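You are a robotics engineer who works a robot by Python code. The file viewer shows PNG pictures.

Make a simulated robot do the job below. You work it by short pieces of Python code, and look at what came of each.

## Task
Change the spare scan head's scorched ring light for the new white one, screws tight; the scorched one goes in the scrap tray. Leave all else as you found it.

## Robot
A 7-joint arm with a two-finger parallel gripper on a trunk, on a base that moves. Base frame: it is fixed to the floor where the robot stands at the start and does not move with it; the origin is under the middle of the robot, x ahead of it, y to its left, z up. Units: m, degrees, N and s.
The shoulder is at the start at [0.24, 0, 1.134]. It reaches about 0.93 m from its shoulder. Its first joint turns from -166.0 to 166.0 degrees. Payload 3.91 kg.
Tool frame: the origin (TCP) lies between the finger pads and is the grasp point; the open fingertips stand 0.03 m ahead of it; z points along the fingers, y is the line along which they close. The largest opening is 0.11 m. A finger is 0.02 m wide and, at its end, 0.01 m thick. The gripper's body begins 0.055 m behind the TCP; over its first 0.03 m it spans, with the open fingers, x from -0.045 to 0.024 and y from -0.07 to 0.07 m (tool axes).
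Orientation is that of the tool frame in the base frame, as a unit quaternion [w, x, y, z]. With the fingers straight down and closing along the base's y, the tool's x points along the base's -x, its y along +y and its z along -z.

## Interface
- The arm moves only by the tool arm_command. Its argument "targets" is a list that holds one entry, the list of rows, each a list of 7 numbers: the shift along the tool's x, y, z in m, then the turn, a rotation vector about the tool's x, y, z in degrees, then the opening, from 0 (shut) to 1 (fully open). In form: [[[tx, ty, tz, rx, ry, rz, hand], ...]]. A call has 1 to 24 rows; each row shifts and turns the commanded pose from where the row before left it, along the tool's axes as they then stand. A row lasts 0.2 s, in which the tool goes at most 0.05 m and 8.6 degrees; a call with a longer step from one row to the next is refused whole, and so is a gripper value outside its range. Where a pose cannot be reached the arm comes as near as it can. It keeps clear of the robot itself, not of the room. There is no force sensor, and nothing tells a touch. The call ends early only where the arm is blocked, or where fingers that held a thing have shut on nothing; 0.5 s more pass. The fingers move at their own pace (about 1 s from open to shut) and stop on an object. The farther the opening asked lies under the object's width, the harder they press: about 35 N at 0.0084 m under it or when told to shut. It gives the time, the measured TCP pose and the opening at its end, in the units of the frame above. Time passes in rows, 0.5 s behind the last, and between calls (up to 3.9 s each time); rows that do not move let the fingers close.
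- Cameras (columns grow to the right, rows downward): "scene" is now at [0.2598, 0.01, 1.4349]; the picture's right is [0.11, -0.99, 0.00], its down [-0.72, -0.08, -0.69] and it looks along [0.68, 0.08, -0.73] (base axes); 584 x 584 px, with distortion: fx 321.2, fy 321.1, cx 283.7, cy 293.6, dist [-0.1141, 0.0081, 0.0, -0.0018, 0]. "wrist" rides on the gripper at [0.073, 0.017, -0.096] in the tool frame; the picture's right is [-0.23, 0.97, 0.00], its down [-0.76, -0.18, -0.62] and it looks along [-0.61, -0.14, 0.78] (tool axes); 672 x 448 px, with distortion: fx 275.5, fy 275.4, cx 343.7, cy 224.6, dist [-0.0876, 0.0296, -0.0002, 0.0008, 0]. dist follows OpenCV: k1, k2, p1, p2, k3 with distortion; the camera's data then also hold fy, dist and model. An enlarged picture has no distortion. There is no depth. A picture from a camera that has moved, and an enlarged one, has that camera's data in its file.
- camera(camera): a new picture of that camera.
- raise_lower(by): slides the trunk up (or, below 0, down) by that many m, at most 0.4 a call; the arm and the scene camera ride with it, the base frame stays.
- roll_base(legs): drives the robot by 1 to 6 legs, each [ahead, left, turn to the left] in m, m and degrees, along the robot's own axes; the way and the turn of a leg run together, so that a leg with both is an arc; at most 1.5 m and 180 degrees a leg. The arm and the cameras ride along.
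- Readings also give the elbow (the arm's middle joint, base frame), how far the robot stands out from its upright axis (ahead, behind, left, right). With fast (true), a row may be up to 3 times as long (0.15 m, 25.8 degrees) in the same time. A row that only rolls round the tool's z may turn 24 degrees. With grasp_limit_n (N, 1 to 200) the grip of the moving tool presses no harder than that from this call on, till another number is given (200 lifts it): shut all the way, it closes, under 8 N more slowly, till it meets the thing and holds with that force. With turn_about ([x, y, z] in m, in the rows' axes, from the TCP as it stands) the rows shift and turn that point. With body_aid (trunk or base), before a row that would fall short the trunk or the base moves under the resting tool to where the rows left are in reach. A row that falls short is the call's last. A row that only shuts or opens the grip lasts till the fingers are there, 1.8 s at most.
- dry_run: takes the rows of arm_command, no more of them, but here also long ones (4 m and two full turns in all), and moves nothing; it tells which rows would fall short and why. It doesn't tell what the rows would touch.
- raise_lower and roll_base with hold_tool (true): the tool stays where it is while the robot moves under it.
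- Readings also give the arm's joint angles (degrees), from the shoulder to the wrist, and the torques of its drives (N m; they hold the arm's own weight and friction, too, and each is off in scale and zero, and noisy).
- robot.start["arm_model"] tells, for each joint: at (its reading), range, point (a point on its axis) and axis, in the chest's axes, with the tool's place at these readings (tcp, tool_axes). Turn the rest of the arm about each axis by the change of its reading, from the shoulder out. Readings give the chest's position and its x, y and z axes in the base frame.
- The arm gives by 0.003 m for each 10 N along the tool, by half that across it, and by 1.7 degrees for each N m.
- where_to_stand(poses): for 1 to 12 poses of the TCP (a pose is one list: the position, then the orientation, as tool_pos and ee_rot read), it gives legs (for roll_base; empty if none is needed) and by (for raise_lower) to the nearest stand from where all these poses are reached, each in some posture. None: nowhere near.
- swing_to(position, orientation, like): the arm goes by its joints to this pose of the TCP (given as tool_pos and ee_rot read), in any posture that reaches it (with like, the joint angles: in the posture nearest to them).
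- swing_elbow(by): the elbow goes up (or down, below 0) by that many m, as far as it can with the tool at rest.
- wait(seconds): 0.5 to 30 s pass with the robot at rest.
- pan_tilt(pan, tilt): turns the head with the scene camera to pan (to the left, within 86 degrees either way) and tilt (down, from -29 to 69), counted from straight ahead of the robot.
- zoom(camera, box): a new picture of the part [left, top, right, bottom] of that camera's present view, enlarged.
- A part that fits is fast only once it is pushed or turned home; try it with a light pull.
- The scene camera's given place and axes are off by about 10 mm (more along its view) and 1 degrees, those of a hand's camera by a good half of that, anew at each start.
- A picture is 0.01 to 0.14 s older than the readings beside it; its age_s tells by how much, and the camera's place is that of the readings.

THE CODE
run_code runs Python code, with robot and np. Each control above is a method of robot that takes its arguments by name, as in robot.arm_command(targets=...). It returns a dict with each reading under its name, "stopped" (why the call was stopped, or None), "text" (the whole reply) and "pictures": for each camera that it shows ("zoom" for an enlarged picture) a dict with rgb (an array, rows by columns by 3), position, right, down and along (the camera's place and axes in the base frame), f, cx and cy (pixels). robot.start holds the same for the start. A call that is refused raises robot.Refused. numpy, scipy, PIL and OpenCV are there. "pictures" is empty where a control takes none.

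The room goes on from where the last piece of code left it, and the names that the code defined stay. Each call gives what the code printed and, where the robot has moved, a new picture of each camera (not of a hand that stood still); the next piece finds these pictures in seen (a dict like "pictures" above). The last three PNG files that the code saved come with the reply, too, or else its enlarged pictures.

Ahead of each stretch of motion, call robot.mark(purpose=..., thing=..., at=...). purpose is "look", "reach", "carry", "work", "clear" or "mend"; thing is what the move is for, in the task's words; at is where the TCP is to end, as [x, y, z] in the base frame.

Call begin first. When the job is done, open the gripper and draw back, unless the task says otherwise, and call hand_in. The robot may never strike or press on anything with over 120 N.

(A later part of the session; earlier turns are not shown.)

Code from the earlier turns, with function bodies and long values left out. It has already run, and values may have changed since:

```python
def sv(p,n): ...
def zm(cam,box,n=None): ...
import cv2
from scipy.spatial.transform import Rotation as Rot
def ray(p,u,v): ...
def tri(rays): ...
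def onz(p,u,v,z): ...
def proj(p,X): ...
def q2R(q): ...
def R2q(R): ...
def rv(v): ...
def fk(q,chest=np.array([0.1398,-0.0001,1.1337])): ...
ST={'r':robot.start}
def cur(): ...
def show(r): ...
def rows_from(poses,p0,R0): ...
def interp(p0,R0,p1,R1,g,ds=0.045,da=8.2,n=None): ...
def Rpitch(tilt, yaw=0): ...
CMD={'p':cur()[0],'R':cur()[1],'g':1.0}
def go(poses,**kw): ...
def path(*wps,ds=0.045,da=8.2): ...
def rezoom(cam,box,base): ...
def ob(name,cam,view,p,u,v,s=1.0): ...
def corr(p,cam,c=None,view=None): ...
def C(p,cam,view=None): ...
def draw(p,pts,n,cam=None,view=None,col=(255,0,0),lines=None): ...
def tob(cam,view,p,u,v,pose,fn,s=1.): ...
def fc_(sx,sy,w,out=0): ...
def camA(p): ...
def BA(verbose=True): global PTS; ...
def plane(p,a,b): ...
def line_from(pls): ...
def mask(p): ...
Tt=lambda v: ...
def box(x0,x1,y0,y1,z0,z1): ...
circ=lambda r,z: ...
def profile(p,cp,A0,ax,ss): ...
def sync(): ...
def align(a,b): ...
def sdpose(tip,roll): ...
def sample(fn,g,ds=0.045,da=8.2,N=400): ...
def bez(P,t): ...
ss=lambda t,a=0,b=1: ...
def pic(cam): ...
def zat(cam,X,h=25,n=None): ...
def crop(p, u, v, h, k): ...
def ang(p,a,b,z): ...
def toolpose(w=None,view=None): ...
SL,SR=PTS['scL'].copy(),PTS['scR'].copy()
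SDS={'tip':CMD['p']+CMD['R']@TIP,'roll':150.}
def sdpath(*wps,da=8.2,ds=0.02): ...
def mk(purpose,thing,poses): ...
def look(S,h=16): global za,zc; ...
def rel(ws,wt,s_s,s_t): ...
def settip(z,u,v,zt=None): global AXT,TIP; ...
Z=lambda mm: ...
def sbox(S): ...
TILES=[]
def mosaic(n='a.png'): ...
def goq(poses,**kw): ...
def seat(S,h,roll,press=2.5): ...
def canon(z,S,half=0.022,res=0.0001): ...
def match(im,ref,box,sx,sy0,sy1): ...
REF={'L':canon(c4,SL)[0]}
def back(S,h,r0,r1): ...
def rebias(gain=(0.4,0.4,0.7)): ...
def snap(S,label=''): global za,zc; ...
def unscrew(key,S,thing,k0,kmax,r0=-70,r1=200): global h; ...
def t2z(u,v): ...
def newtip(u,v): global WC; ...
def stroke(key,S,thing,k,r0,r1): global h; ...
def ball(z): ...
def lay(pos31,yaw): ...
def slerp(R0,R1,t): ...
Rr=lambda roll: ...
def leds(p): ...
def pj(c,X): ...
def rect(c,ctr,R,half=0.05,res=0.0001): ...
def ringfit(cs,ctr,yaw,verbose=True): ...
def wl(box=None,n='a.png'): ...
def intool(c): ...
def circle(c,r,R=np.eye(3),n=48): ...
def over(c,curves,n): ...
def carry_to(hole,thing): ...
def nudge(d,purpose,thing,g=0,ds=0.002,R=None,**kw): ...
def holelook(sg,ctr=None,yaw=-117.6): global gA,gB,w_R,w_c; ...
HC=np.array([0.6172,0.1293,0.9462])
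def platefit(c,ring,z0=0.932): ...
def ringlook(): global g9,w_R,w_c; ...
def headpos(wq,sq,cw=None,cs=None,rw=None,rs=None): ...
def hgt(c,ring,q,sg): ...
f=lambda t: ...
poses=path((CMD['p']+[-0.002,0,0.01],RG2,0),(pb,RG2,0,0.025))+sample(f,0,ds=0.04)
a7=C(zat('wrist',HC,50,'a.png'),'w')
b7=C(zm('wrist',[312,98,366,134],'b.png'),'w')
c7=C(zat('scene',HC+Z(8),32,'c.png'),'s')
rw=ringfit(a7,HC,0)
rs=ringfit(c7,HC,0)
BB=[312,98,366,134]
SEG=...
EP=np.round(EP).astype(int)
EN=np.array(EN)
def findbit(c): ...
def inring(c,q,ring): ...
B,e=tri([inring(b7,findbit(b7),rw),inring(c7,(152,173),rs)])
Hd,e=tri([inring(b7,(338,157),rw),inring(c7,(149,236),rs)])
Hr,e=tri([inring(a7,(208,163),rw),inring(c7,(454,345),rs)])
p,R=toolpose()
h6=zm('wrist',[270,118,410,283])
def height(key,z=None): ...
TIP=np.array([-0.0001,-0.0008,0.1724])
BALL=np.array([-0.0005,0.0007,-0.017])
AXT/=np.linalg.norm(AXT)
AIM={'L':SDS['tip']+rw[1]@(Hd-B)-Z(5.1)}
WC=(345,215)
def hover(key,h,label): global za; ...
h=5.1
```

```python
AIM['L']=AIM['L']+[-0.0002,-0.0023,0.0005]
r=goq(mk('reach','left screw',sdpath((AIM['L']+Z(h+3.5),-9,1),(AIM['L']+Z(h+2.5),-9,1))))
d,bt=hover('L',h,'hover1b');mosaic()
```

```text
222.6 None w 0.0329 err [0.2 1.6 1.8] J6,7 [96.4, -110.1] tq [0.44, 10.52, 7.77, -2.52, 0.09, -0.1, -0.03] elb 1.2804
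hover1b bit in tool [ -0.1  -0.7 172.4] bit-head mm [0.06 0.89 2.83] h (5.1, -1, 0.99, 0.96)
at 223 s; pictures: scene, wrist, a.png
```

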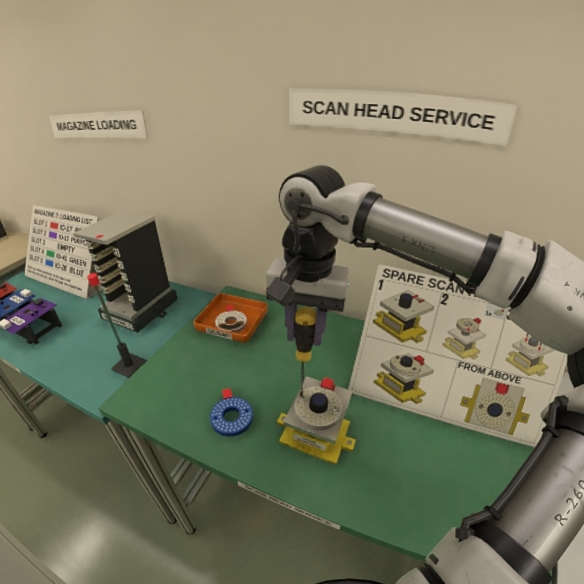

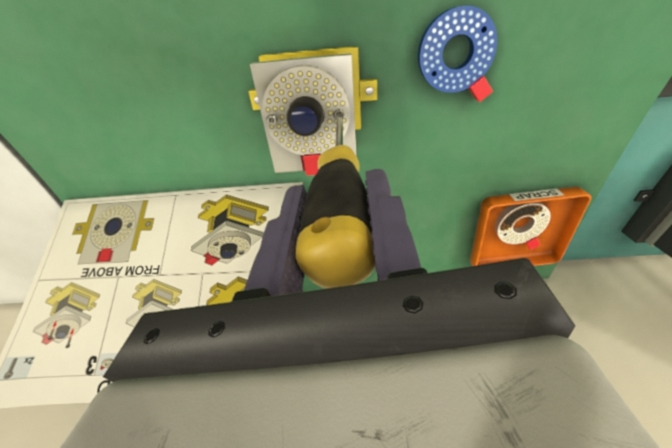

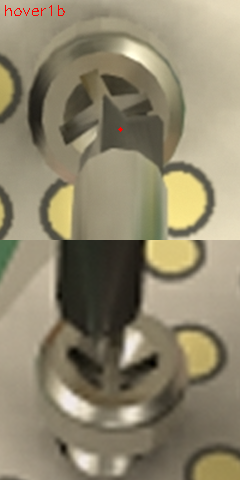

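```python
AIM['L']=AIM['L']+[0,-0.0006,-0.0002]
r=goq(mk('work','left screw',seat(AIM['L'],h,-9)));hover('L',h,'seat1')
r=goq(mk('work','left screw',sdpath((AIM['L']+Z(h-0.5-2.5),261),da=18)),fast=True);hover('L',h-0.7,'end1');mosaic()
```

```text
223.4 None w 0.0329 err [ 0.7  0.5 -0.2] J6,7 [96.0, -110.1] tq [0.75, 10.15, 7.49, -2.48, 0.18, -0.1, -0.06] elb 1.2734
seat1 bit in tool [ -0.2  -0.6 172.4] bit-head mm [ 0.15 -0.28 -1.33] h (4.93, 0, 0.99, 0.95)
226.9 None w 0.0329 err [0.5 2.9 0.3] J6,7 [92.7, 157.8] tq [0.19, 10.55, 7.19, -2.93, 0.12, -0.4, -0.05] elb 1.3002
end1 bit in tool [  0.2  -0.6 172.4] bit-head mm [ 0.2  -0.17 -2.17] h (4.44, -1, 0.98, 0.77)
at 227 s; pictures: scene, wrist, a.png
```

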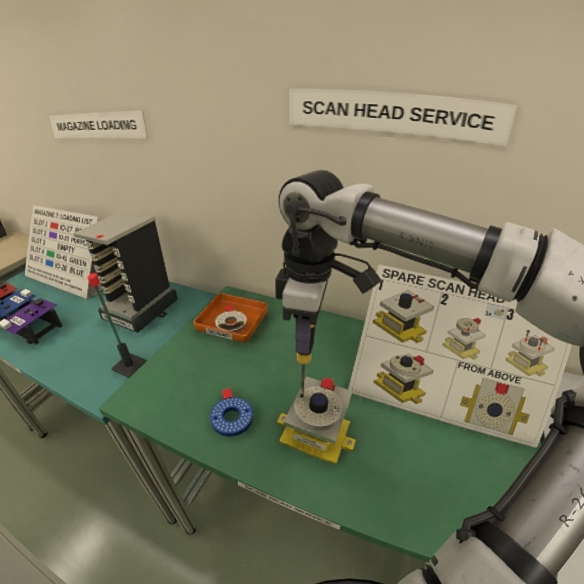

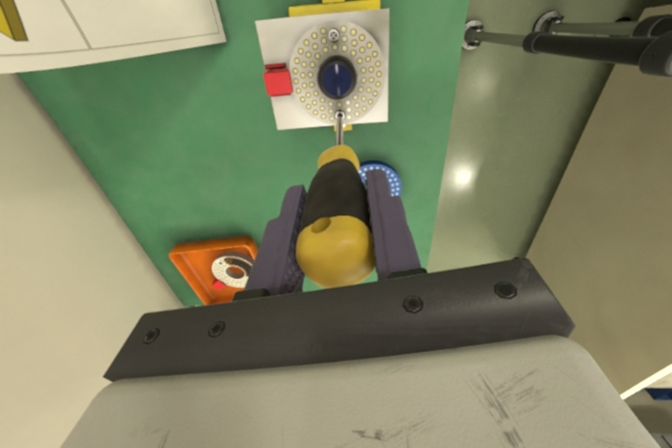

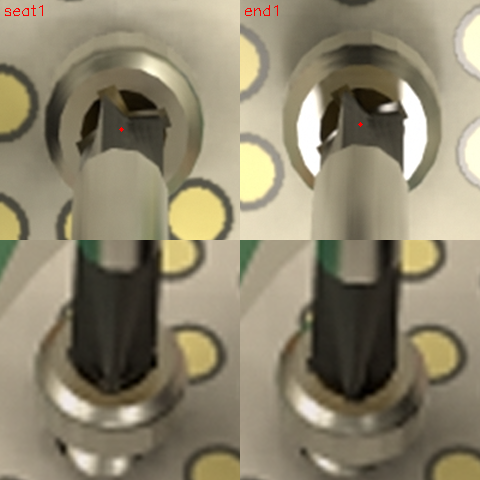

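```python
AIM['L']=AIM['L']+Z(-1.6);h=4.4;SEATZ=-0.0017
def aimfix(key,thing,roll,label):
    for i in range(3):
        d,bt=hover(key,h,label);zc_=SDS['tip'][2]-AIM[key][2]-h/1000
        if np.hypot(*d[:2])>0.004: raise RuntimeError('far off')
        AIM[key]=AIM[key]-np.r_[0.8*d[:2],0.5*(d[2]-SEATZ-zc_)]
        if np.hypot(*d[:2])<0.0019: return
        goq(mk('work',thing,sdpath((AIM[key]+Z(h+3.6),roll,1))))
    raise RuntimeError('no centre')
def drive(key,thing,k0,kmax,r0,r1,hmin):
    global h
    for k in range(k0,kmax+1):
        if h-0.75<hmin: break
        goq(mk('work',thing,back(AIM[key],h,r1,r0)),fast=True);aimfix(key,thing,r0,'hover%d'%k)
        goq(mk('work',thing,sdpath((AIM[key]+Z(h+3),r0,1))+seat(AIM[key],h,r0)+sdpath((AIM[key]+Z(h-0.75-2.5),r1),da=18)),fast=True)
        d,bt=hover(key,h-0.75,'end%d'%k);m=height(key);dh=h-m[0];h=(m[0]+h-0.75)/2
        if abs(dh-0.75)>0.45 or np.hypot(*d[:2])>0.001: print('stop',dh);break
    mosaic()
drive('L','left screw',2,4,-9,261,0.4)
```

```text
230.4 None w 0.0329 err [ 1.6  2.3 -0.1] J6,7 [103.2, -106.7] tq [0.14, 11.22, 7.53, -1.66, 0.02, -0.21, -0.05] elb 1.2346
hover2 bit in tool [  0.2  -0.6 172.4] bit-head mm [0.59 0.88 2.77] h (4.27, 0, 0.99, 0.96)
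234.7 None w 0.0329 err [0.2 3.2 2.3] J6,7 [94.1, 158.9] tq [0.41, 9.7, 5.77, -1.74, 0.17, -0.16, 0.03] elb 1.2889
end2 bit in tool [  0.2  -0.6 172.4] bit-head mm [ 0.22 -0.14 -2.12] h (3.44, 0, 0.99, 0.88)
238.1 None w 0.0329 err [1.6 2.8 0.4] J6,7 [100.6, -107.7] tq [0.16, 10.81, 7.91, -1.64, -0.02, -0.06, -0.05] elb 1.2499
hover3 bit in tool [  0.1  -0.5 172.4] bit-head mm [-0.02  0.37  1.78] h (3.44, 1, 0.99, 0.95)
242.4 None w 0.0329 err [0.  1.6 1.6] J6,7 [95.0, 159.1] tq [0.73, 9.11, 4.74, -1.01, -0.17, -0.14, 0.03] elb 1.2831
end3 bit in tool [  0.2  -0.6 172.4] bit-head mm [ 0.23 -0.19 -2.03] h (2.77, -1, 0.99, 0.93)
245.8 None w 0.0329 err [ 1.3  2.3 -0.6] J6,7 [101.4, -107.4] tq [0.26, 11.82, 8.02, -2.04, 0.1, -0.07, -0.01] elb 1.2436
hover4 bit in tool [  0.1  -0.5 172.4] bit-head mm [ 1.3  -0.03  1.23] h (2.77, 0, 0.99, 0.96)
250.2 None w 0.0328 err [1.8 2.7 1.4] J6,7 [93.2, 158.1] tq [0.26, 8.24, 3.96, -0.97, 0.1, -0.07, -0.04] elb 1.2914
end4 bit in tool [  0.1  -0.5 172.4] bit-head mm [ 0.18 -0.17 -2.04] h (1.95, 0, 0.99, 0.86)
at 250 s; pictures: scene, wrist, a.png
```

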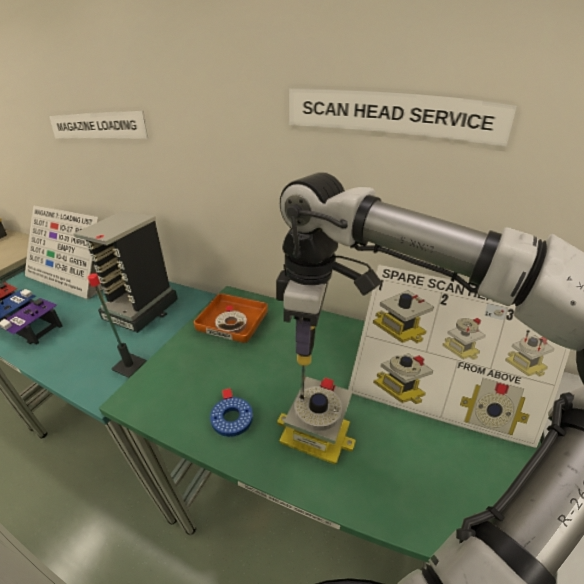

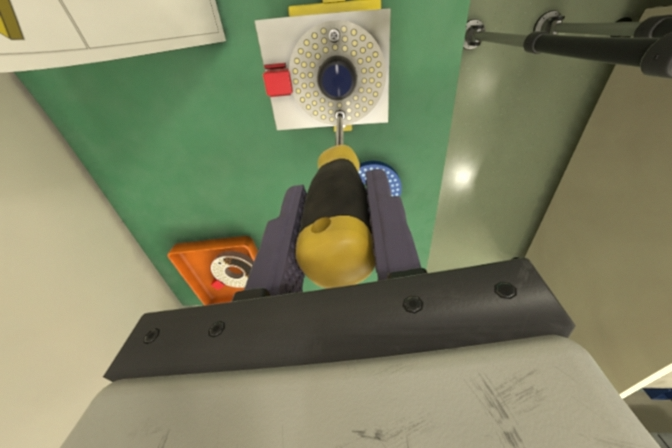

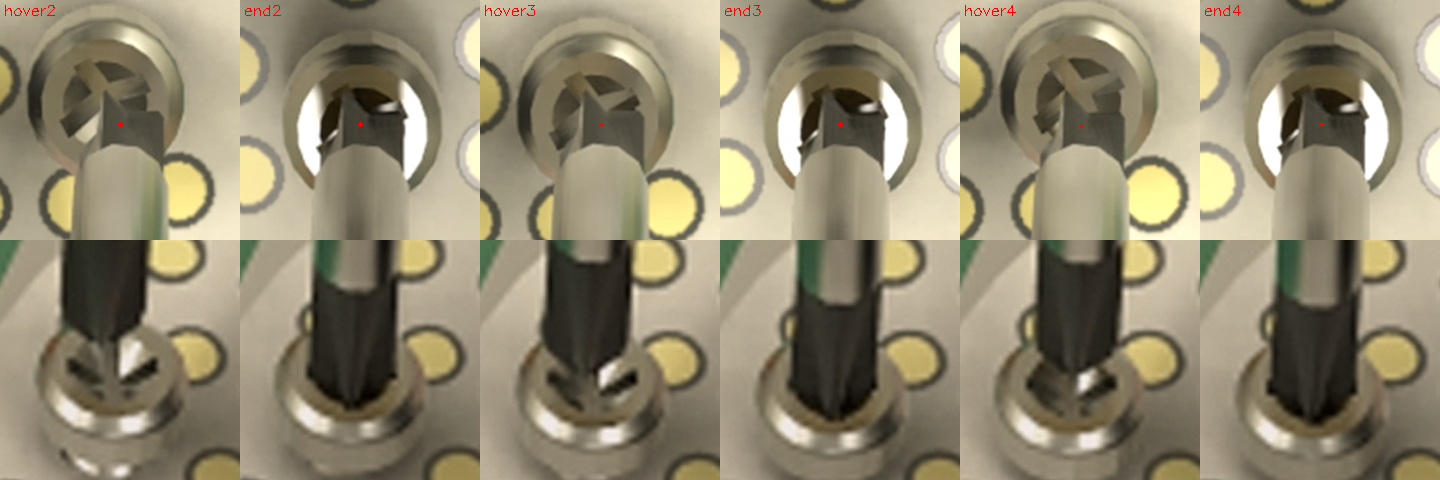

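```python
AIM['L']=AIM['L']+Z(0.8);drive('L','left screw',5,5,-9,261,0.3)
AIM['L']=AIM['L']+Z(0.4);drive('L','left screw',6,6,-9,261,0.3);print(h)
```

```text
253.5 None w 0.0328 err [ 1.2  1.8 -2.7] J6,7 [99.8, -108.0] tq [-0.02, 10.63, 7.65, -2.32, 0.1, -0.1, -0.04] elb 1.2531
hover5 bit in tool [  0.1  -0.4 172.4] bit-head mm [ 0.17 -0.92  2.14] h (2.11, 0, 0.99, 0.96)
257.7 None w 0.0328 err [2.9 1.6 0.4] J6,7 [94.5, 159.0] tq [0.53, 8.7, 4.35, -0.91, -0.23, -0.5, 0.01] elb 1.2861
end5 bit in tool [  0.1  -0.5 172.4] bit-head mm [ 0.22 -0.18 -1.96] h (1.29, -1, 0.99, 0.89)
261.1 None w 0.0328 err [ 2.3  0.8 -2.6] J6,7 [101.1, -107.8] tq [0.21, 10.99, 7.87, -1.57, 0.0, -0.1, -0.02] elb 1.2441
hover6 bit in tool [  0.1  -0.4 172.4] bit-head mm [ 0.47 -0.46  2.2 ] h (1.12, 0, 0.99, 0.95)
265.3 None w 0.0328 err [ 0.9  0.7 -0.2] J6,7 [92.1, 157.6] tq [-0.35, 9.19, 4.94, -1.61, 0.29, -0.3, 0.03] elb 1.2988
end6 bit in tool [  0.1  -0.5 172.4] bit-head mm [ 0.24 -0.14 -1.99] h (0.46, -1, 0.99, 0.79)
0.4878125
at 265 s; pictures: scene, wrist, a.png
```

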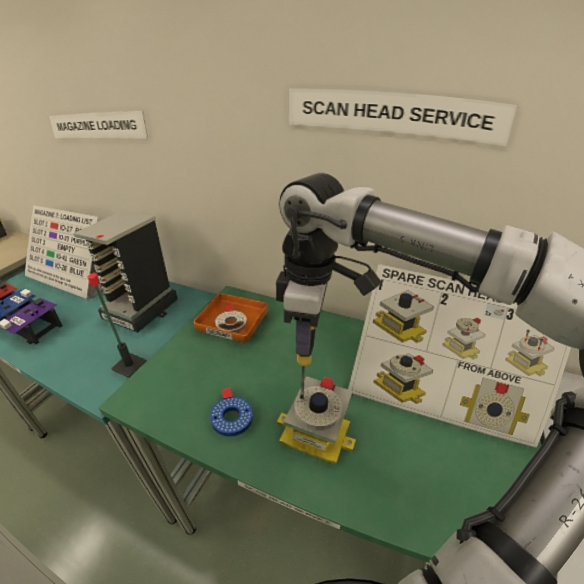

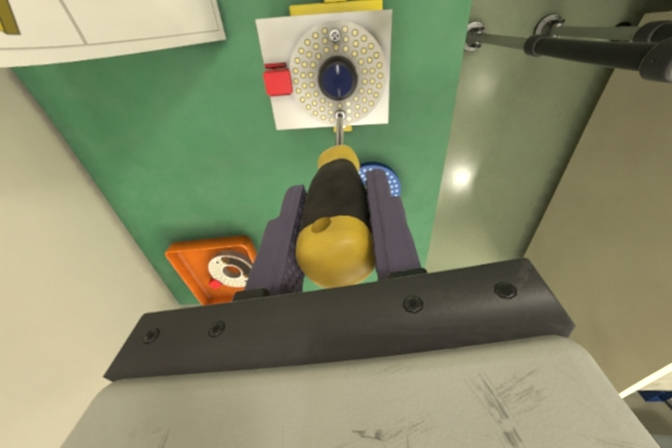

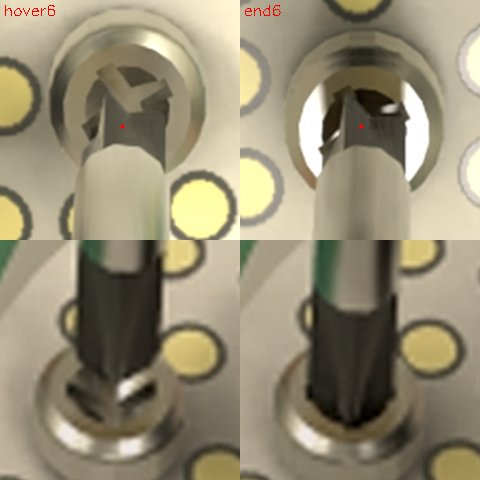

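```python
hL=h;AIM['R']=AIM['L']+[0,-0.068,0.0004];A_,B_=AIM['L'],AIM['R']
r=goq(mk('reach','right screw',sdpath((A_+Z(h+6),261,2),(A_+Z(20),239),(A_+[0,-0.008,0.031],195),(B_+[0,0.008,0.031],50),(B_+Z(20),-14),(B_+Z(13),-36),(B_+Z(5.1+5),-36,2),da=22.5)),fast=True)
h=5.1;SB=sbox(SR);d,bt=hover('R',h,'hover1');mosaic()
```

```text
269.3 None w 0.0328 err [ 2.5  1.3 -3. ] J6,7 [100.8, -142.1] tq [0.01, 10.72, 7.26, -2.08, 0.0, -0.22, 0.02] elb 1.254
hover1 bit in tool [  0.1  -0.4 172.4] bit-head mm [0.07 0.24 2.39] h (4.93, 1, 0.98, 0.82)
at 269 s; pictures: scene, wrist, a.png
```

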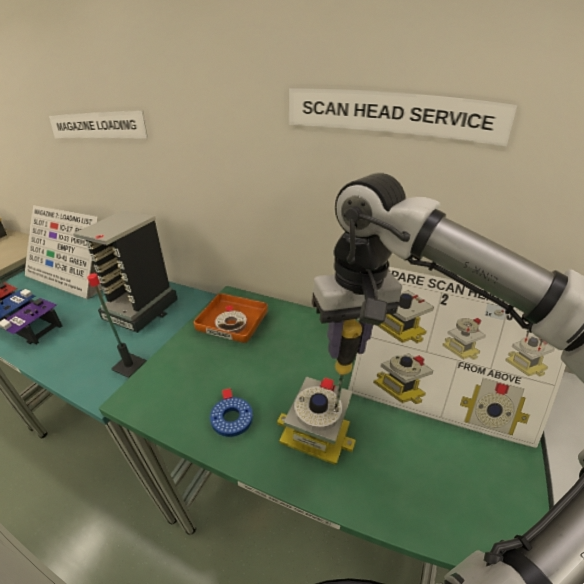

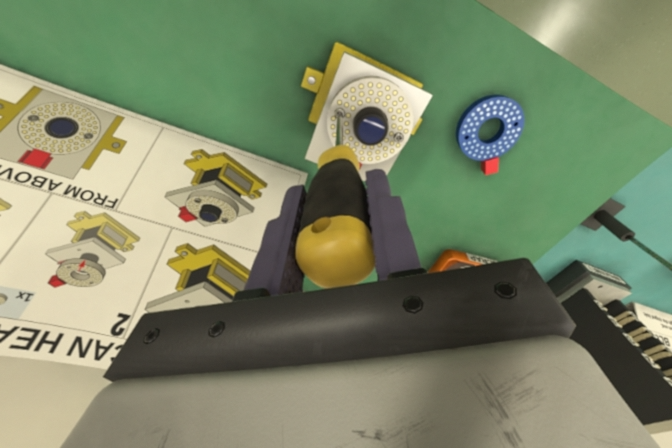

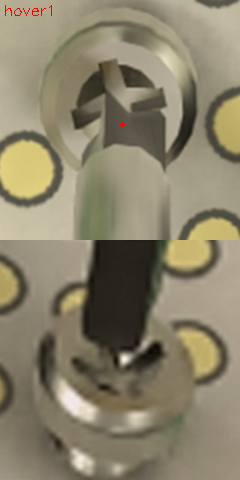

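```python
AIM['R']=AIM['R']+[0,-0.0002,0.0009]
r=goq(mk('work','right screw',seat(AIM['R'],h,-34)+sdpath((AIM['R']+Z(h-0.75-2.5),236),da=18)),fast=True);d,bt=hover('R',h-0.75,'end1');m=height('R')
if m[0]<4.65:
    h=4.3
    for k in (2,3):
        AIM['R']=AIM['R']+Z(0.4);T_=list(TILES);drive('R','right screw',k,k,-34,236,0.3)
else: mosaic()
print(h)
```

```text
273.3 None w 0.0328 err [ 1.8  1.5 -1.4] J6,7 [94.9, 126.9] tq [-0.49, 9.14, 4.89, -1.69, 0.04, -0.51, 0.0] elb 1.2864
end1 bit in tool [  0.1  -0.4 172.4] bit-head mm [-0.04 -0.09 -2.03] h (4.08, 0, 0.99, 0.93)
276.8 None w 0.0328 err [ 2.6  1.6 -4.8] J6,7 [101.9, -139.4] tq [0.95, 11.16, 7.96, -2.26, 0.14, -0.05, -0.06] elb 1.2425
hover2 bit in tool [  0.2  -0.3 172.4] bit-head mm [-0.21  1.18  1.26] h (4.08, 1, 0.98, 0.79)
281.1 None w 0.0328 err [ 1.5  2.5 -1.8] J6,7 [96.8, 128.2] tq [0.15, 8.58, 4.8, -1.41, 0.05, -0.18, 0.01] elb 1.2744
end2 bit in tool [  0.1  -0.4 172.4] bit-head mm [-0.1  -0.08 -2.27] h (3.56, 0, 0.99, 0.91)
284.4 None w 0.0328 err [ 2.4  1.6 -4. ] J6,7 [103.5, -138.6] tq [0.5, 11.51, 7.54, -1.55, 0.01, -0.21, 0.03] elb 1.2342
hover3 bit in tool [  0.1  -0.3 172.4] bit-head mm [-0.98 -0.21  1.82] h (3.39, 1, 0.98, 0.74)
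288.7 None w 0.0328 err [ 2.5  1.7 -2.9] J6,7 [95.7, 126.9] tq [0.4, 9.54, 4.92, -1.66, -0.27, -0.14, 0.02] elb 1.2802
end3 bit in tool [  0.1  -0.4 172.4] bit-head mm [-0.1  -0.24 -2.09] h (2.71, 0, 0.99, 0.93)
2.7575
at 289 s; pictures: scene, wrist, a.png
```

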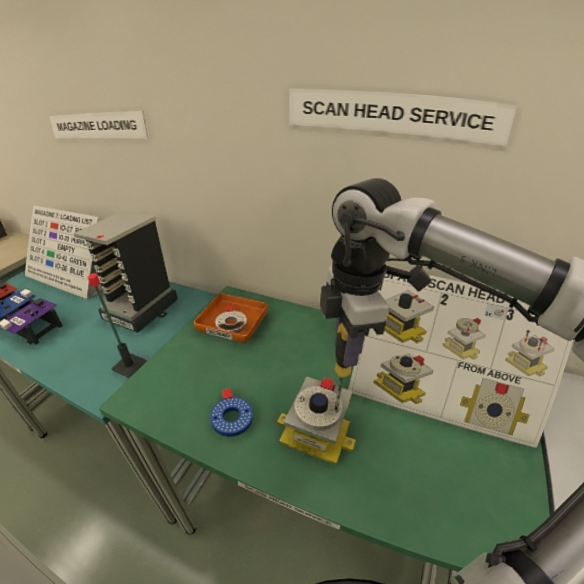

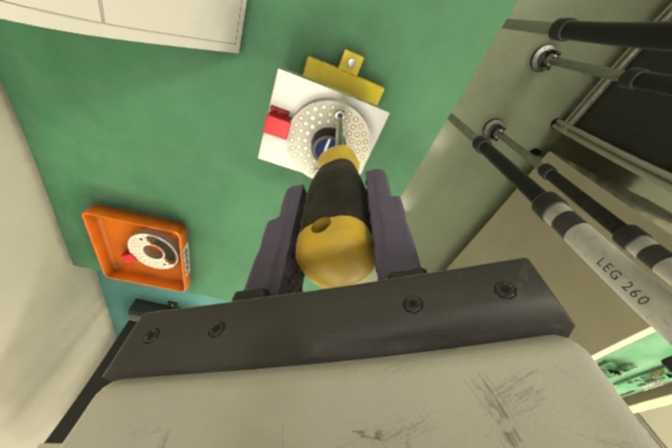

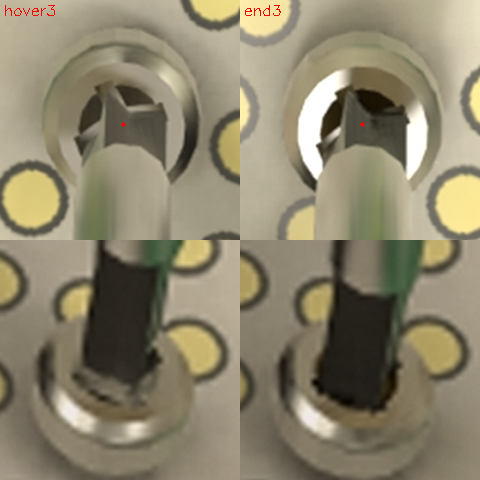

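```python
for k in (4,5,6):
    h0=h;AIM['R']=AIM['R']+Z(0.5);drive('R','right screw',k,k,-34,236,0.3)
    if abs(h0-h-0.75)>0.22: break
print(h)
```

```text
292.2 None w 0.0328 err [ 2.   1.  -5.9] J6,7 [101.8, -139.9] tq [-0.04, 11.41, 7.49, -2.26, 0.08, -0.16, 0.03] elb 1.2421
hover4 bit in tool [  0.1  -0.4 172.4] bit-head mm [ 1.27 -0.6   1.84] h (2.54, 1, 0.98, 0.8)
296.5 None w 0.0328 err [ 3.1  3.3 -3.6] J6,7 [96.8, 127.9] tq [0.24, 9.27, 4.72, -1.29, -0.15, -0.43, 0.03] elb 1.2713
end4 bit in tool [  0.1  -0.4 172.4] bit-head mm [ 0.02 -0.14 -2.08] h (1.86, 0, 0.98, 0.93)
300.0 None w 0.0328 err [ 3.3  2.7 -5.8] J6,7 [102.5, -139.0] tq [0.04, 10.62, 7.66, -1.63, -0.03, -0.06, -0.03] elb 1.2365
hover5 bit in tool [  0.   -0.4 172.4] bit-head mm [0.1  0.62 1.02] h (1.86, 1, 0.98, 0.78)
304.3 None w 0.0328 err [ 3.   1.7 -3.8] J6,7 [95.3, 126.9] tq [0.06, 8.85, 5.89, -1.89, 0.05, -0.54, -0.04] elb 1.2791
end5 bit in tool [  0.1  -0.4 172.4] bit-head mm [ 0.04 -0.1  -2.09] h (1.18, 1, 0.98, 0.92)
307.7 None w 0.0328 err [ 2.3  2.4 -7.5] J6,7 [101.4, -139.9] tq [0.29, 11.09, 7.58, -1.87, 0.02, -0.17, 0.02] elb 1.2413
hover6 bit in tool [  0.   -0.4 172.4] bit-head mm [0.43 0.72 2.  ] h (1.17, 2, 0.98, 0.81)
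311.9 None w 0.0328 err [ 4.3  1.1 -4.8] J6,7 [96.3, 127.8] tq [0.19, 9.45, 4.72, -1.14, -0.23, -0.47, -0.03] elb 1.2761
end6 bit in tool [ -0.   -0.4 172.4] bit-head mm [-0.03 -0.06 -1.93] h (0.33, 2, 0.98, 0.91)
0.38093749999999993
at 312 s; pictures: scene, wrist, a.png
```

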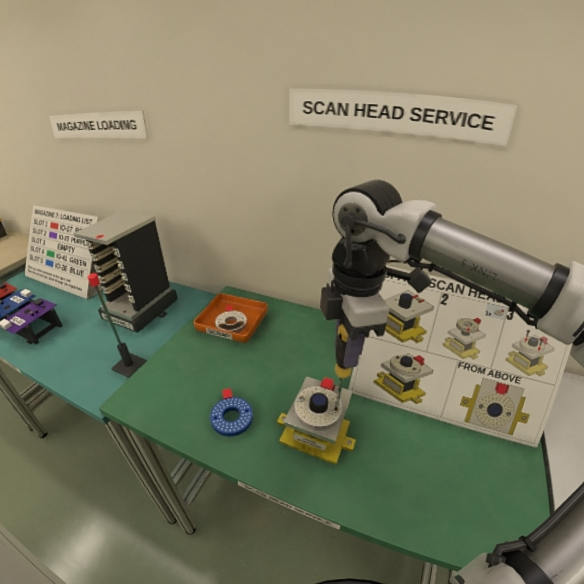

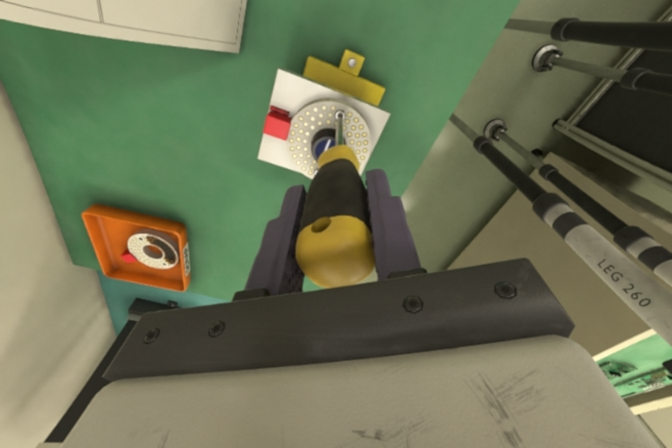

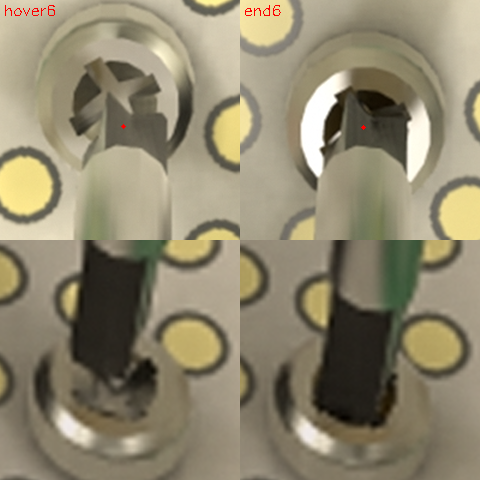

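```python
AIM['R']=AIM['R']+Z(0.5)
goq(mk('work','right screw',back(AIM['R'],h,236,-40)),fast=True);aimfix('R','right screw',-40,'hover7')
def rollerr():
    p,R=cur();return round(float(np.degrees(Rot.from_matrix(CMD['R'].T@R).as_rotvec()[2])),2)
print('rollerr',rollerr())
r=goq(mk('work','right screw',sdpath((AIM['R']+Z(h+3),-40,1))+seat(AIM['R'],h,-40)+sdpath((AIM['R']+Z(-5),65),da=18)),fast=True);hover('R',0.15,'65');print('rollerr',rollerr())
def tighten(key,thing,rmax,tq,step=16,press=5):
    while SDS['roll']+step<=rmax and abs(ST['r']['joint torques'][6])<tq:
        goq(mk('work',thing,sdpath((AIM[key]+Z(-press),SDS['roll']+step))));d,bt=hover(key,0,str(SDS['roll']));print('rollerr',rollerr())
        if d[2]>-0.0008: print('bit rose');break
    mosaic()
tighten('R','right screw',150,0.15)
```

```text
315.5 None w 0.0328 err [ 2.9  2.  -7.4] J6,7 [103.4, -144.7] tq [0.65, 11.63, 7.87, -1.6, 0.15, -0.19, 0.04] elb 1.2323
hover7 bit in tool [ -0.   -0.4 172.4] bit-head mm [0.84 0.52 2.72] h (0.15, 3, 0.98, 0.76)
rollerr 0.12
318.0 None w 0.0328 err [ 3.4  2.6 -2.1] J6,7 [96.0, -42.8] tq [0.74, 8.02, 3.65, -0.47, -0.3, -0.51, 0.04] elb 1.2729
65 bit in tool [  0.1  -0.4 172.4] bit-head mm [-0.15 -0.43 -1.95] h (-0.01, 2, 0.98, 0.9)
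rollerr -0.07
318.8 None w 0.0328 err [ 3.2  2.4 -2.1] J6,7 [94.9, -27.4] tq [-0.22, 7.51, 3.25, -0.2, 0.15, -0.61, 0.03] elb 1.2814
81 bit in tool [ -0.   -0.4 172.4] bit-head mm [-0.13 -0.46 -1.81] h (-0.02, 1, 0.98, 0.88)
rollerr -0.17
319.6 None w 0.0328 err [ 3.5  2.5 -2.2] J6,7 [95.8, -10.8] tq [0.22, 8.61, 3.57, -0.59, 0.08, -0.72, -0.06] elb 1.274
97 bit in tool [ -0.   -0.4 172.4] bit-head mm [-0.2  -0.4  -1.86] h (-0.01, 2, 0.98, 0.86)
rollerr 0.13
320.4 None w 0.0328 err [ 4.1  2.4 -2.2] J6,7 [96.7, 5.7] tq [0.46, 8.7, 3.44, -0.49, -0.16, -0.62, 0.04] elb 1.2713
113 bit in tool [ -0.   -0.4 172.4] bit-head mm [-0.24 -0.28 -1.98] h (-0.01, 1, 0.98, 0.86)
rollerr 0.1
321.2 None w 0.0328 err [ 4.3  2.3 -2.3] J6,7 [95.9, 21.1] tq [0.76, 8.66, 3.46, -0.71, -0.01, -0.57, -0.02] elb 1.2745
129 bit in tool [ -0.2  -0.4 172.4] bit-head mm [-0.3  -0.23 -1.97] h (-0.19, 1, 0.98, 0.9)
rollerr -0.03
322.0 None w 0.0328 err [ 4.6  2.2 -3.6] J6,7 [96.5, 37.4] tq [-0.11, 7.88, 3.46, -0.4, -0.05, -0.84, 0.03] elb 1.272
145 bit in tool [ -0.2  -0.4 172.4] bit-head mm [-0.25 -0.13 -2.  ] h (-0.02, 1, 0.98, 0.92)
rollerr 0.09
at 322 s; pictures: scene, wrist, a.png, a0.png
```

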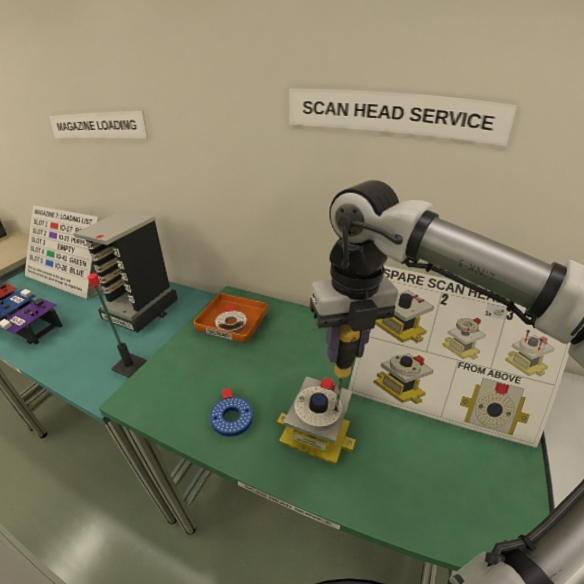

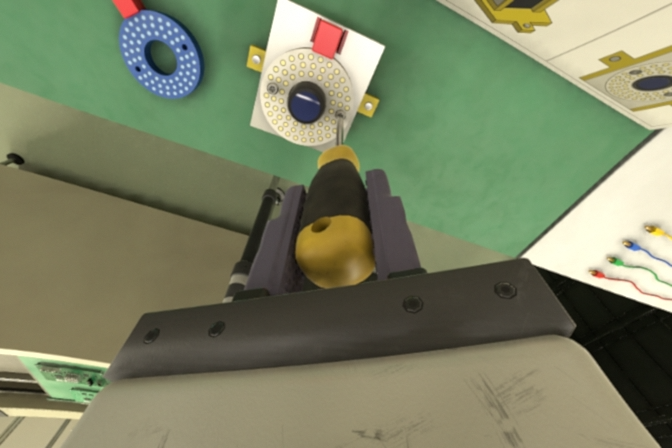

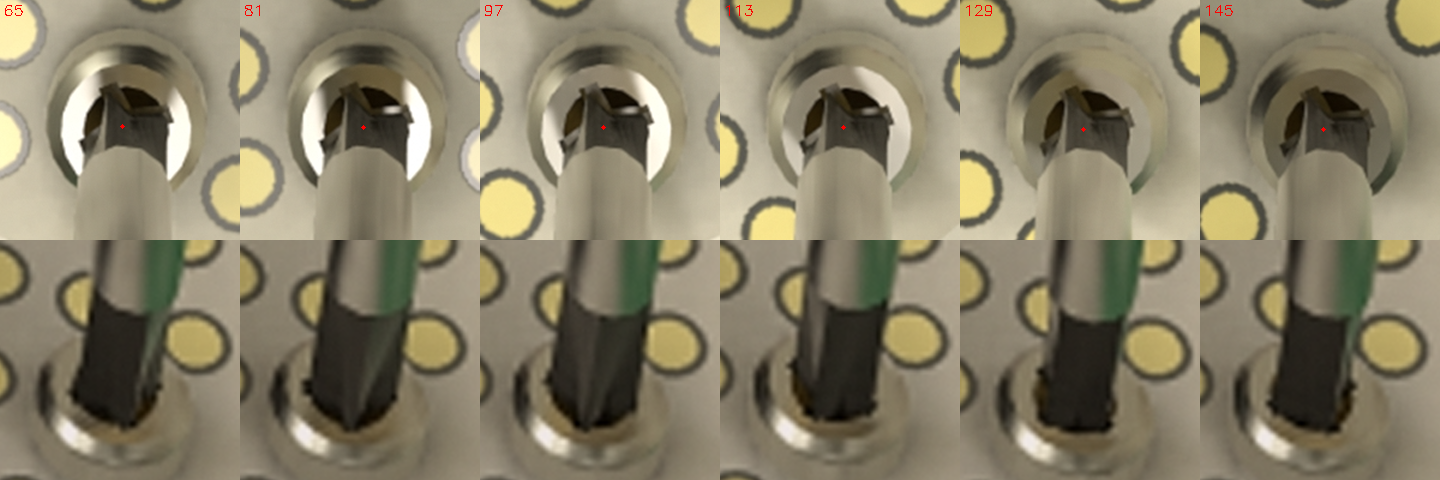

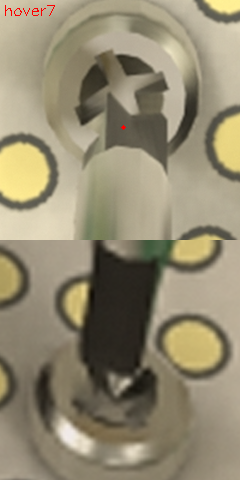

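```python
tighten('R','right screw',195,0.15)
```

```text
322.9 None w 0.0328 err [ 4.8  2.5 -3.6] J6,7 [95.8, 52.8] tq [-0.08, 8.57, 4.43, -0.92, 0.03, -0.74, 0.11] elb 1.2775
161 bit in tool [ -0.3  -0.4 172.4] bit-head mm [-0.13 -0.13 -2.04] h (-0.19, 1, 0.98, 0.91)
rollerr -0.0
323.8 None w 0.0328 err [ 4.7  2.3 -3.7] J6,7 [96.5, 68.4] tq [-0.19, 7.99, 3.63, -0.76, 0.0, -0.66, 0.22] elb 1.2736
177 bit in tool [ -0.3  -0.4 172.4] bit-head mm [-0.11 -0.08 -2.  ] h (-0.18, 1, 0.98, 0.88)
rollerr -0.67
at 324 s; pictures: scene, wrist, a.png
```

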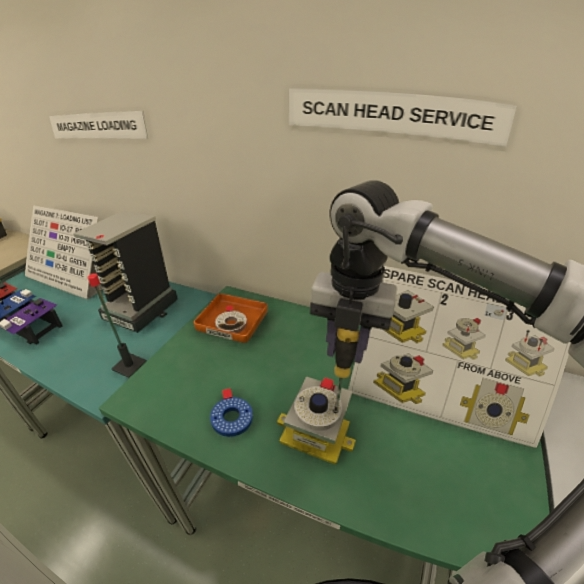

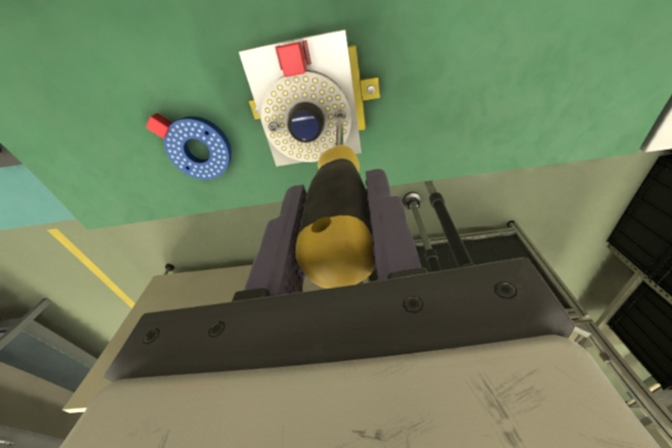

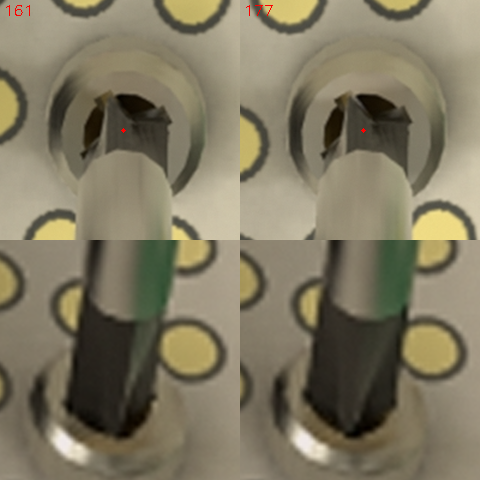

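```python
tighten('R','right screw',210,0.6,step=8,press=7)
```

```text
324.4 None w 0.0328 err [ 3.   3.6 -1.1] J6,7 [95.1, 75.8] tq [0.96, 7.58, 1.82, 0.04, -0.03, -0.74, 0.32] elb 1.2789
185 bit in tool [ -0.3  -0.4 172.4] bit-head mm [-0.1  -0.07 -2.12] h (-0.18, 1, 0.98, 0.9)
rollerr -0.42
324.9 None w 0.0328 err [ 3.7  4.3 -0.7] J6,7 [95.7, 83.6] tq [0.56, 7.11, 1.98, -0.36, -0.11, -0.54, 0.47] elb 1.278
193 bit in tool [ -0.3  -0.4 172.4] bit-head mm [-0.09 -0.05 -2.03] h (-0.18, 1, 0.98, 0.9)
rollerr -1.07
325.5 None w 0.0328 err [ 3.5  1.9 -0.8] J6,7 [95.9, 91.9] tq [0.63, 7.13, 1.6, -0.79, -0.1, -0.49, 0.5] elb 1.275
201 bit in tool [ -0.2  -0.4 172.4] bit-head mm [ 0.02 -0.09 -1.87] h (-0.35, 1, 0.98, 0.87)
rollerr -0.96
326.1 None w 0.0328 err [ 3.7  2.4 -0.8] J6,7 [94.7, 98.8] tq [0.4, 7.67, 1.67, -0.76, -0.1, -0.5, 0.66] elb 1.2808
209 bit in tool [ -0.2  -0.3 172.4] bit-head mm [-0.06 -0.07 -1.98] h (-0.18, 1, 0.98, 0.87)
rollerr -1.45
at 326 s; pictures: scene, wrist, a.png
```

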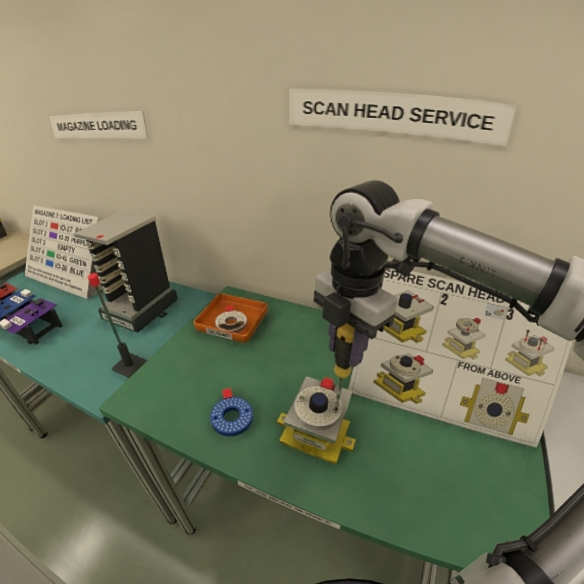

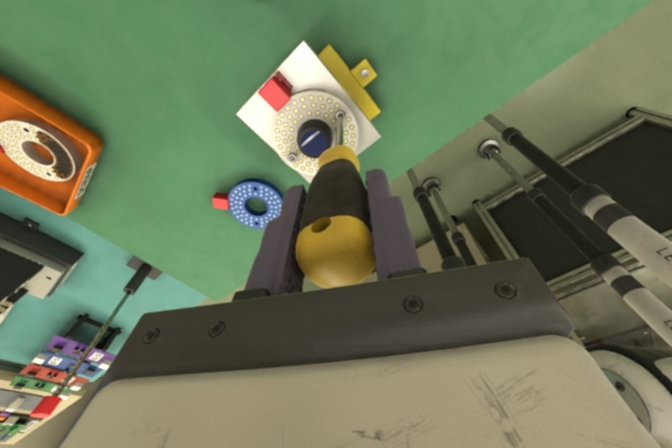

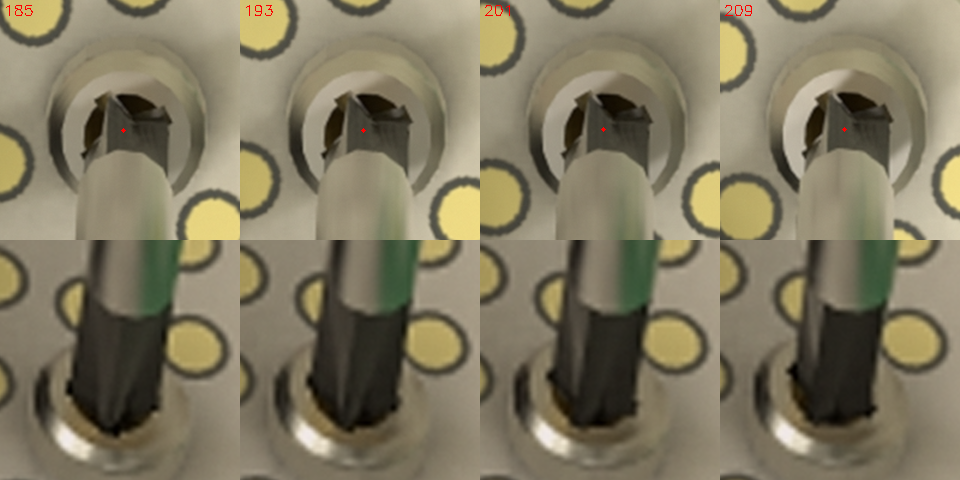

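```python
tighten('R','right screw',236,0.85,step=8,press=8)
```

```text
326.8 None w 0.0328 err [2.7 3.3 0.1] J6,7 [96.5, 107.5] tq [0.62, 7.03, 0.95, -0.35, 0.04, -0.46, 0.71] elb 1.2723
217 bit in tool [ -0.1  -0.3 172.4] bit-head mm [-0.04 -0.04 -2.24] h (-0.01, 0, 0.97, 0.88)
rollerr -1.62
327.5 None w 0.0328 err [2.3 3.7 0.1] J6,7 [95.1, 114.8] tq [1.37, 7.48, 0.77, 0.06, -0.11, -0.43, 0.86] elb 1.28
225 bit in tool [ -0.   -0.2 172.4] bit-head mm [-0.08 -0.   -2.46] h (-0.01, 0, 0.98, 0.9)
rollerr -1.72
at 328 s; pictures: scene, wrist, a.png
```

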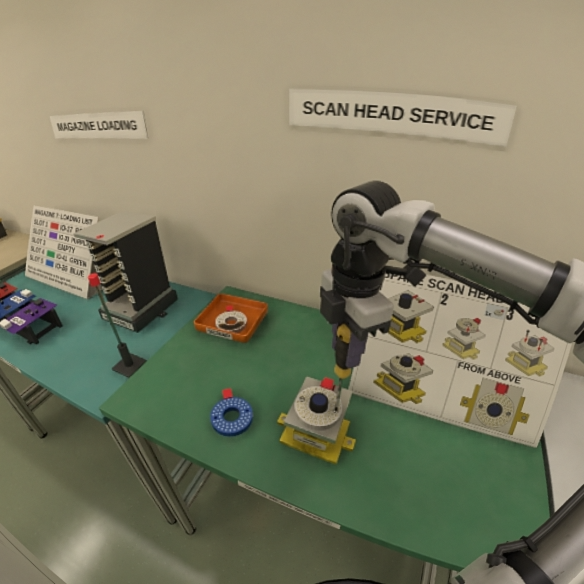

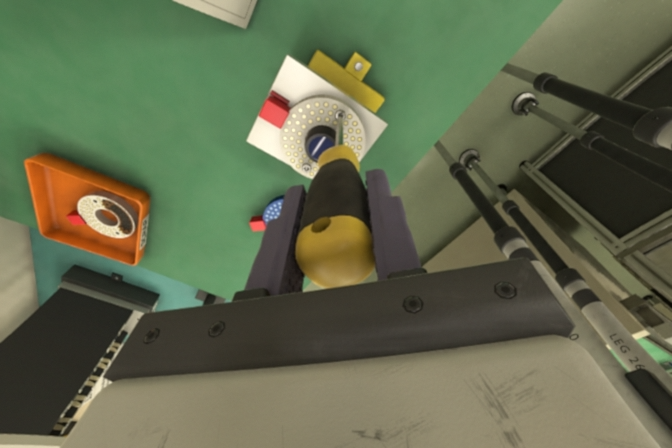

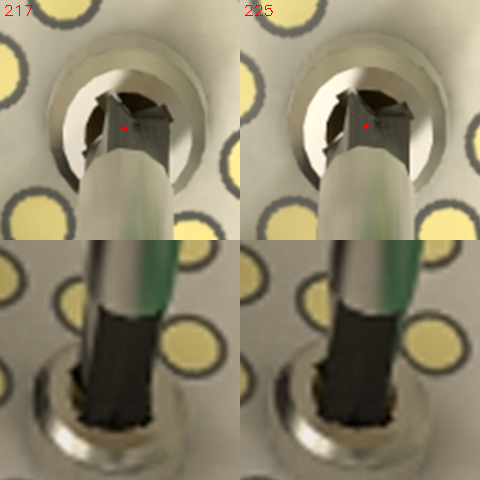

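```python
AIM['L']=AIM['R']+[0,0.0675,0.0];A_,B_=AIM['R'],AIM['L'];h=hL
r=goq(mk('clear','right screw',sdpath((A_+Z(-5),222,1),(A_+Z(0),222,1),(A_+Z(7),222,2))))
r=goq(mk('reach','left screw',sdpath((A_+Z(20),200),(A_+[0,0.008,0.031],156),(B_+[0,-0.008,0.031],52),(B_+Z(20),7),(B_+Z(11),-15),(B_+Z(h+5),-15,2),da=22.5)),fast=True)
SB=sbox(SL);aimfix('L','left screw',-15,'hover7');mosaic()
```

```text
328.7 None w 0.0328 err [ 5.7  1.2 -8.9] J6,7 [96.0, 112.9] tq [0.11, 10.17, 7.26, -2.78, 0.07, -0.07, -0.05] elb 1.2825
331.7 None w 0.0328 err [ 5.2  2.6 -8.5] J6,7 [101.0, -113.7] tq [0.05, 10.94, 7.66, -2.0, 0.0, -0.06, -0.04] elb 1.2464
hover7 bit in tool [ -0.   -0.2 172.4] bit-head mm [0.62 0.42 2.61] h (0.45, 0, 0.99, 0.94)
at 332 s; pictures: scene, wrist, a.png
```

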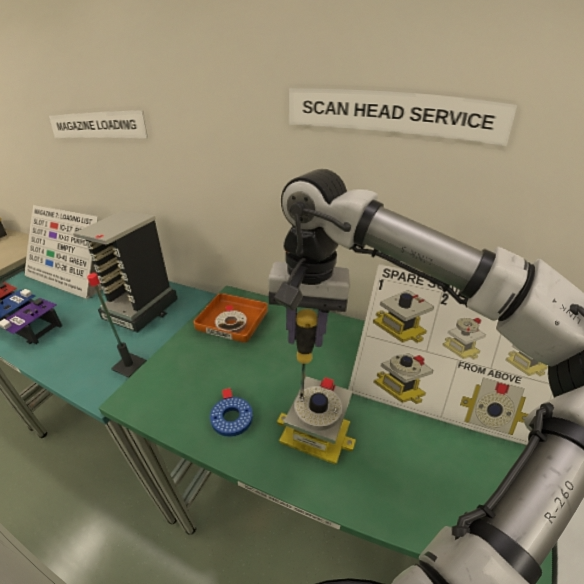

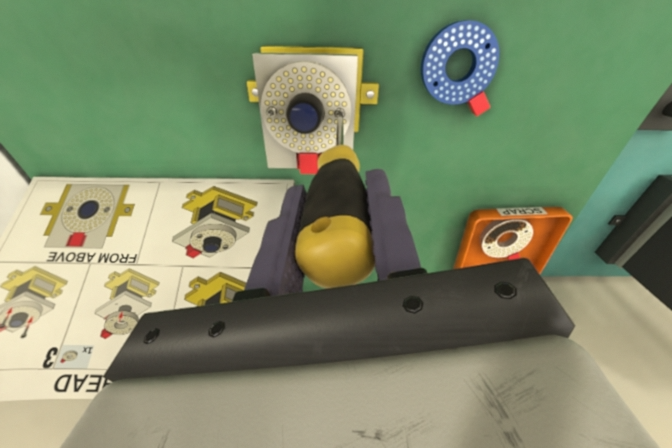

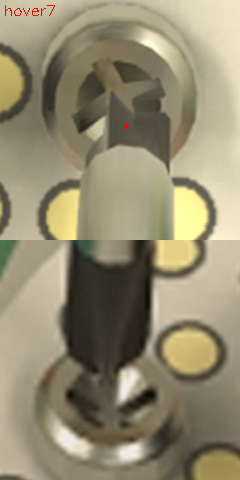

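```python
A_=AIM['L']
r=goq(mk('work','left screw',sdpath((A_+Z(h+3),-15,1))+seat(A_,h,-15)+sdpath((A_+Z(-5),165),(A_+Z(-6),189,3),da=18)),fast=True);d,bt=hover('L',0,'189');print('rollerr',rollerr())
for i in range(4):
    tq=ST['r']['joint torques'][6]
    if tq>0.8 or d[2]>-0.0008 or np.hypot(*d[:2])>0.001: break
    st=min(32,max(4,(0.88-max(tq,0))/0.0128),268-SDS['roll'])
    if st<2: break
    goq(mk('work','left screw',sdpath((A_+Z(-7.5),round(SDS['roll']+st)))));d,bt=hover('L',0,str(SDS['roll']));print('rollerr',rollerr())
mosaic()
```

```text
335.5 None w 0.0328 err [ 3.4  3.7 -3.7] J6,7 [96.6, 87.9] tq [0.71, 8.86, 3.42, -0.02, 0.11, -0.28, 0.21] elb 1.2708
189 bit in tool [  0.   -0.3 172.4] bit-head mm [ 0.11 -0.07 -2.09] h (-0.04, -1, 0.99, 0.9)
rollerr -0.51
336.7 None w 0.0328 err [ 3.4  3.9 -2.2] J6,7 [95.2, 118.6] tq [0.93, 8.08, 1.83, -0.75, -0.25, -0.21, 0.59] elb 1.278
221 bit in tool [ -0.   -0.2 172.4] bit-head mm [ 0.14 -0.13 -2.07] h (-0.04, -1, 0.99, 0.92)
rollerr -1.12
337.7 None w 0.0328 err [ 2.9  3.2 -0. ] J6,7 [94.6, 140.5] tq [0.99, 8.41, 2.09, -1.09, 0.05, -0.01, 0.9] elb 1.2823
244 bit in tool [ -0.   -0.2 172.4] bit-head mm [ 0.18 -0.14 -2.07] h (-0.04, -1, 0.99, 0.9)
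rollerr -1.74
at 338 s; pictures: scene, wrist, a.png
```

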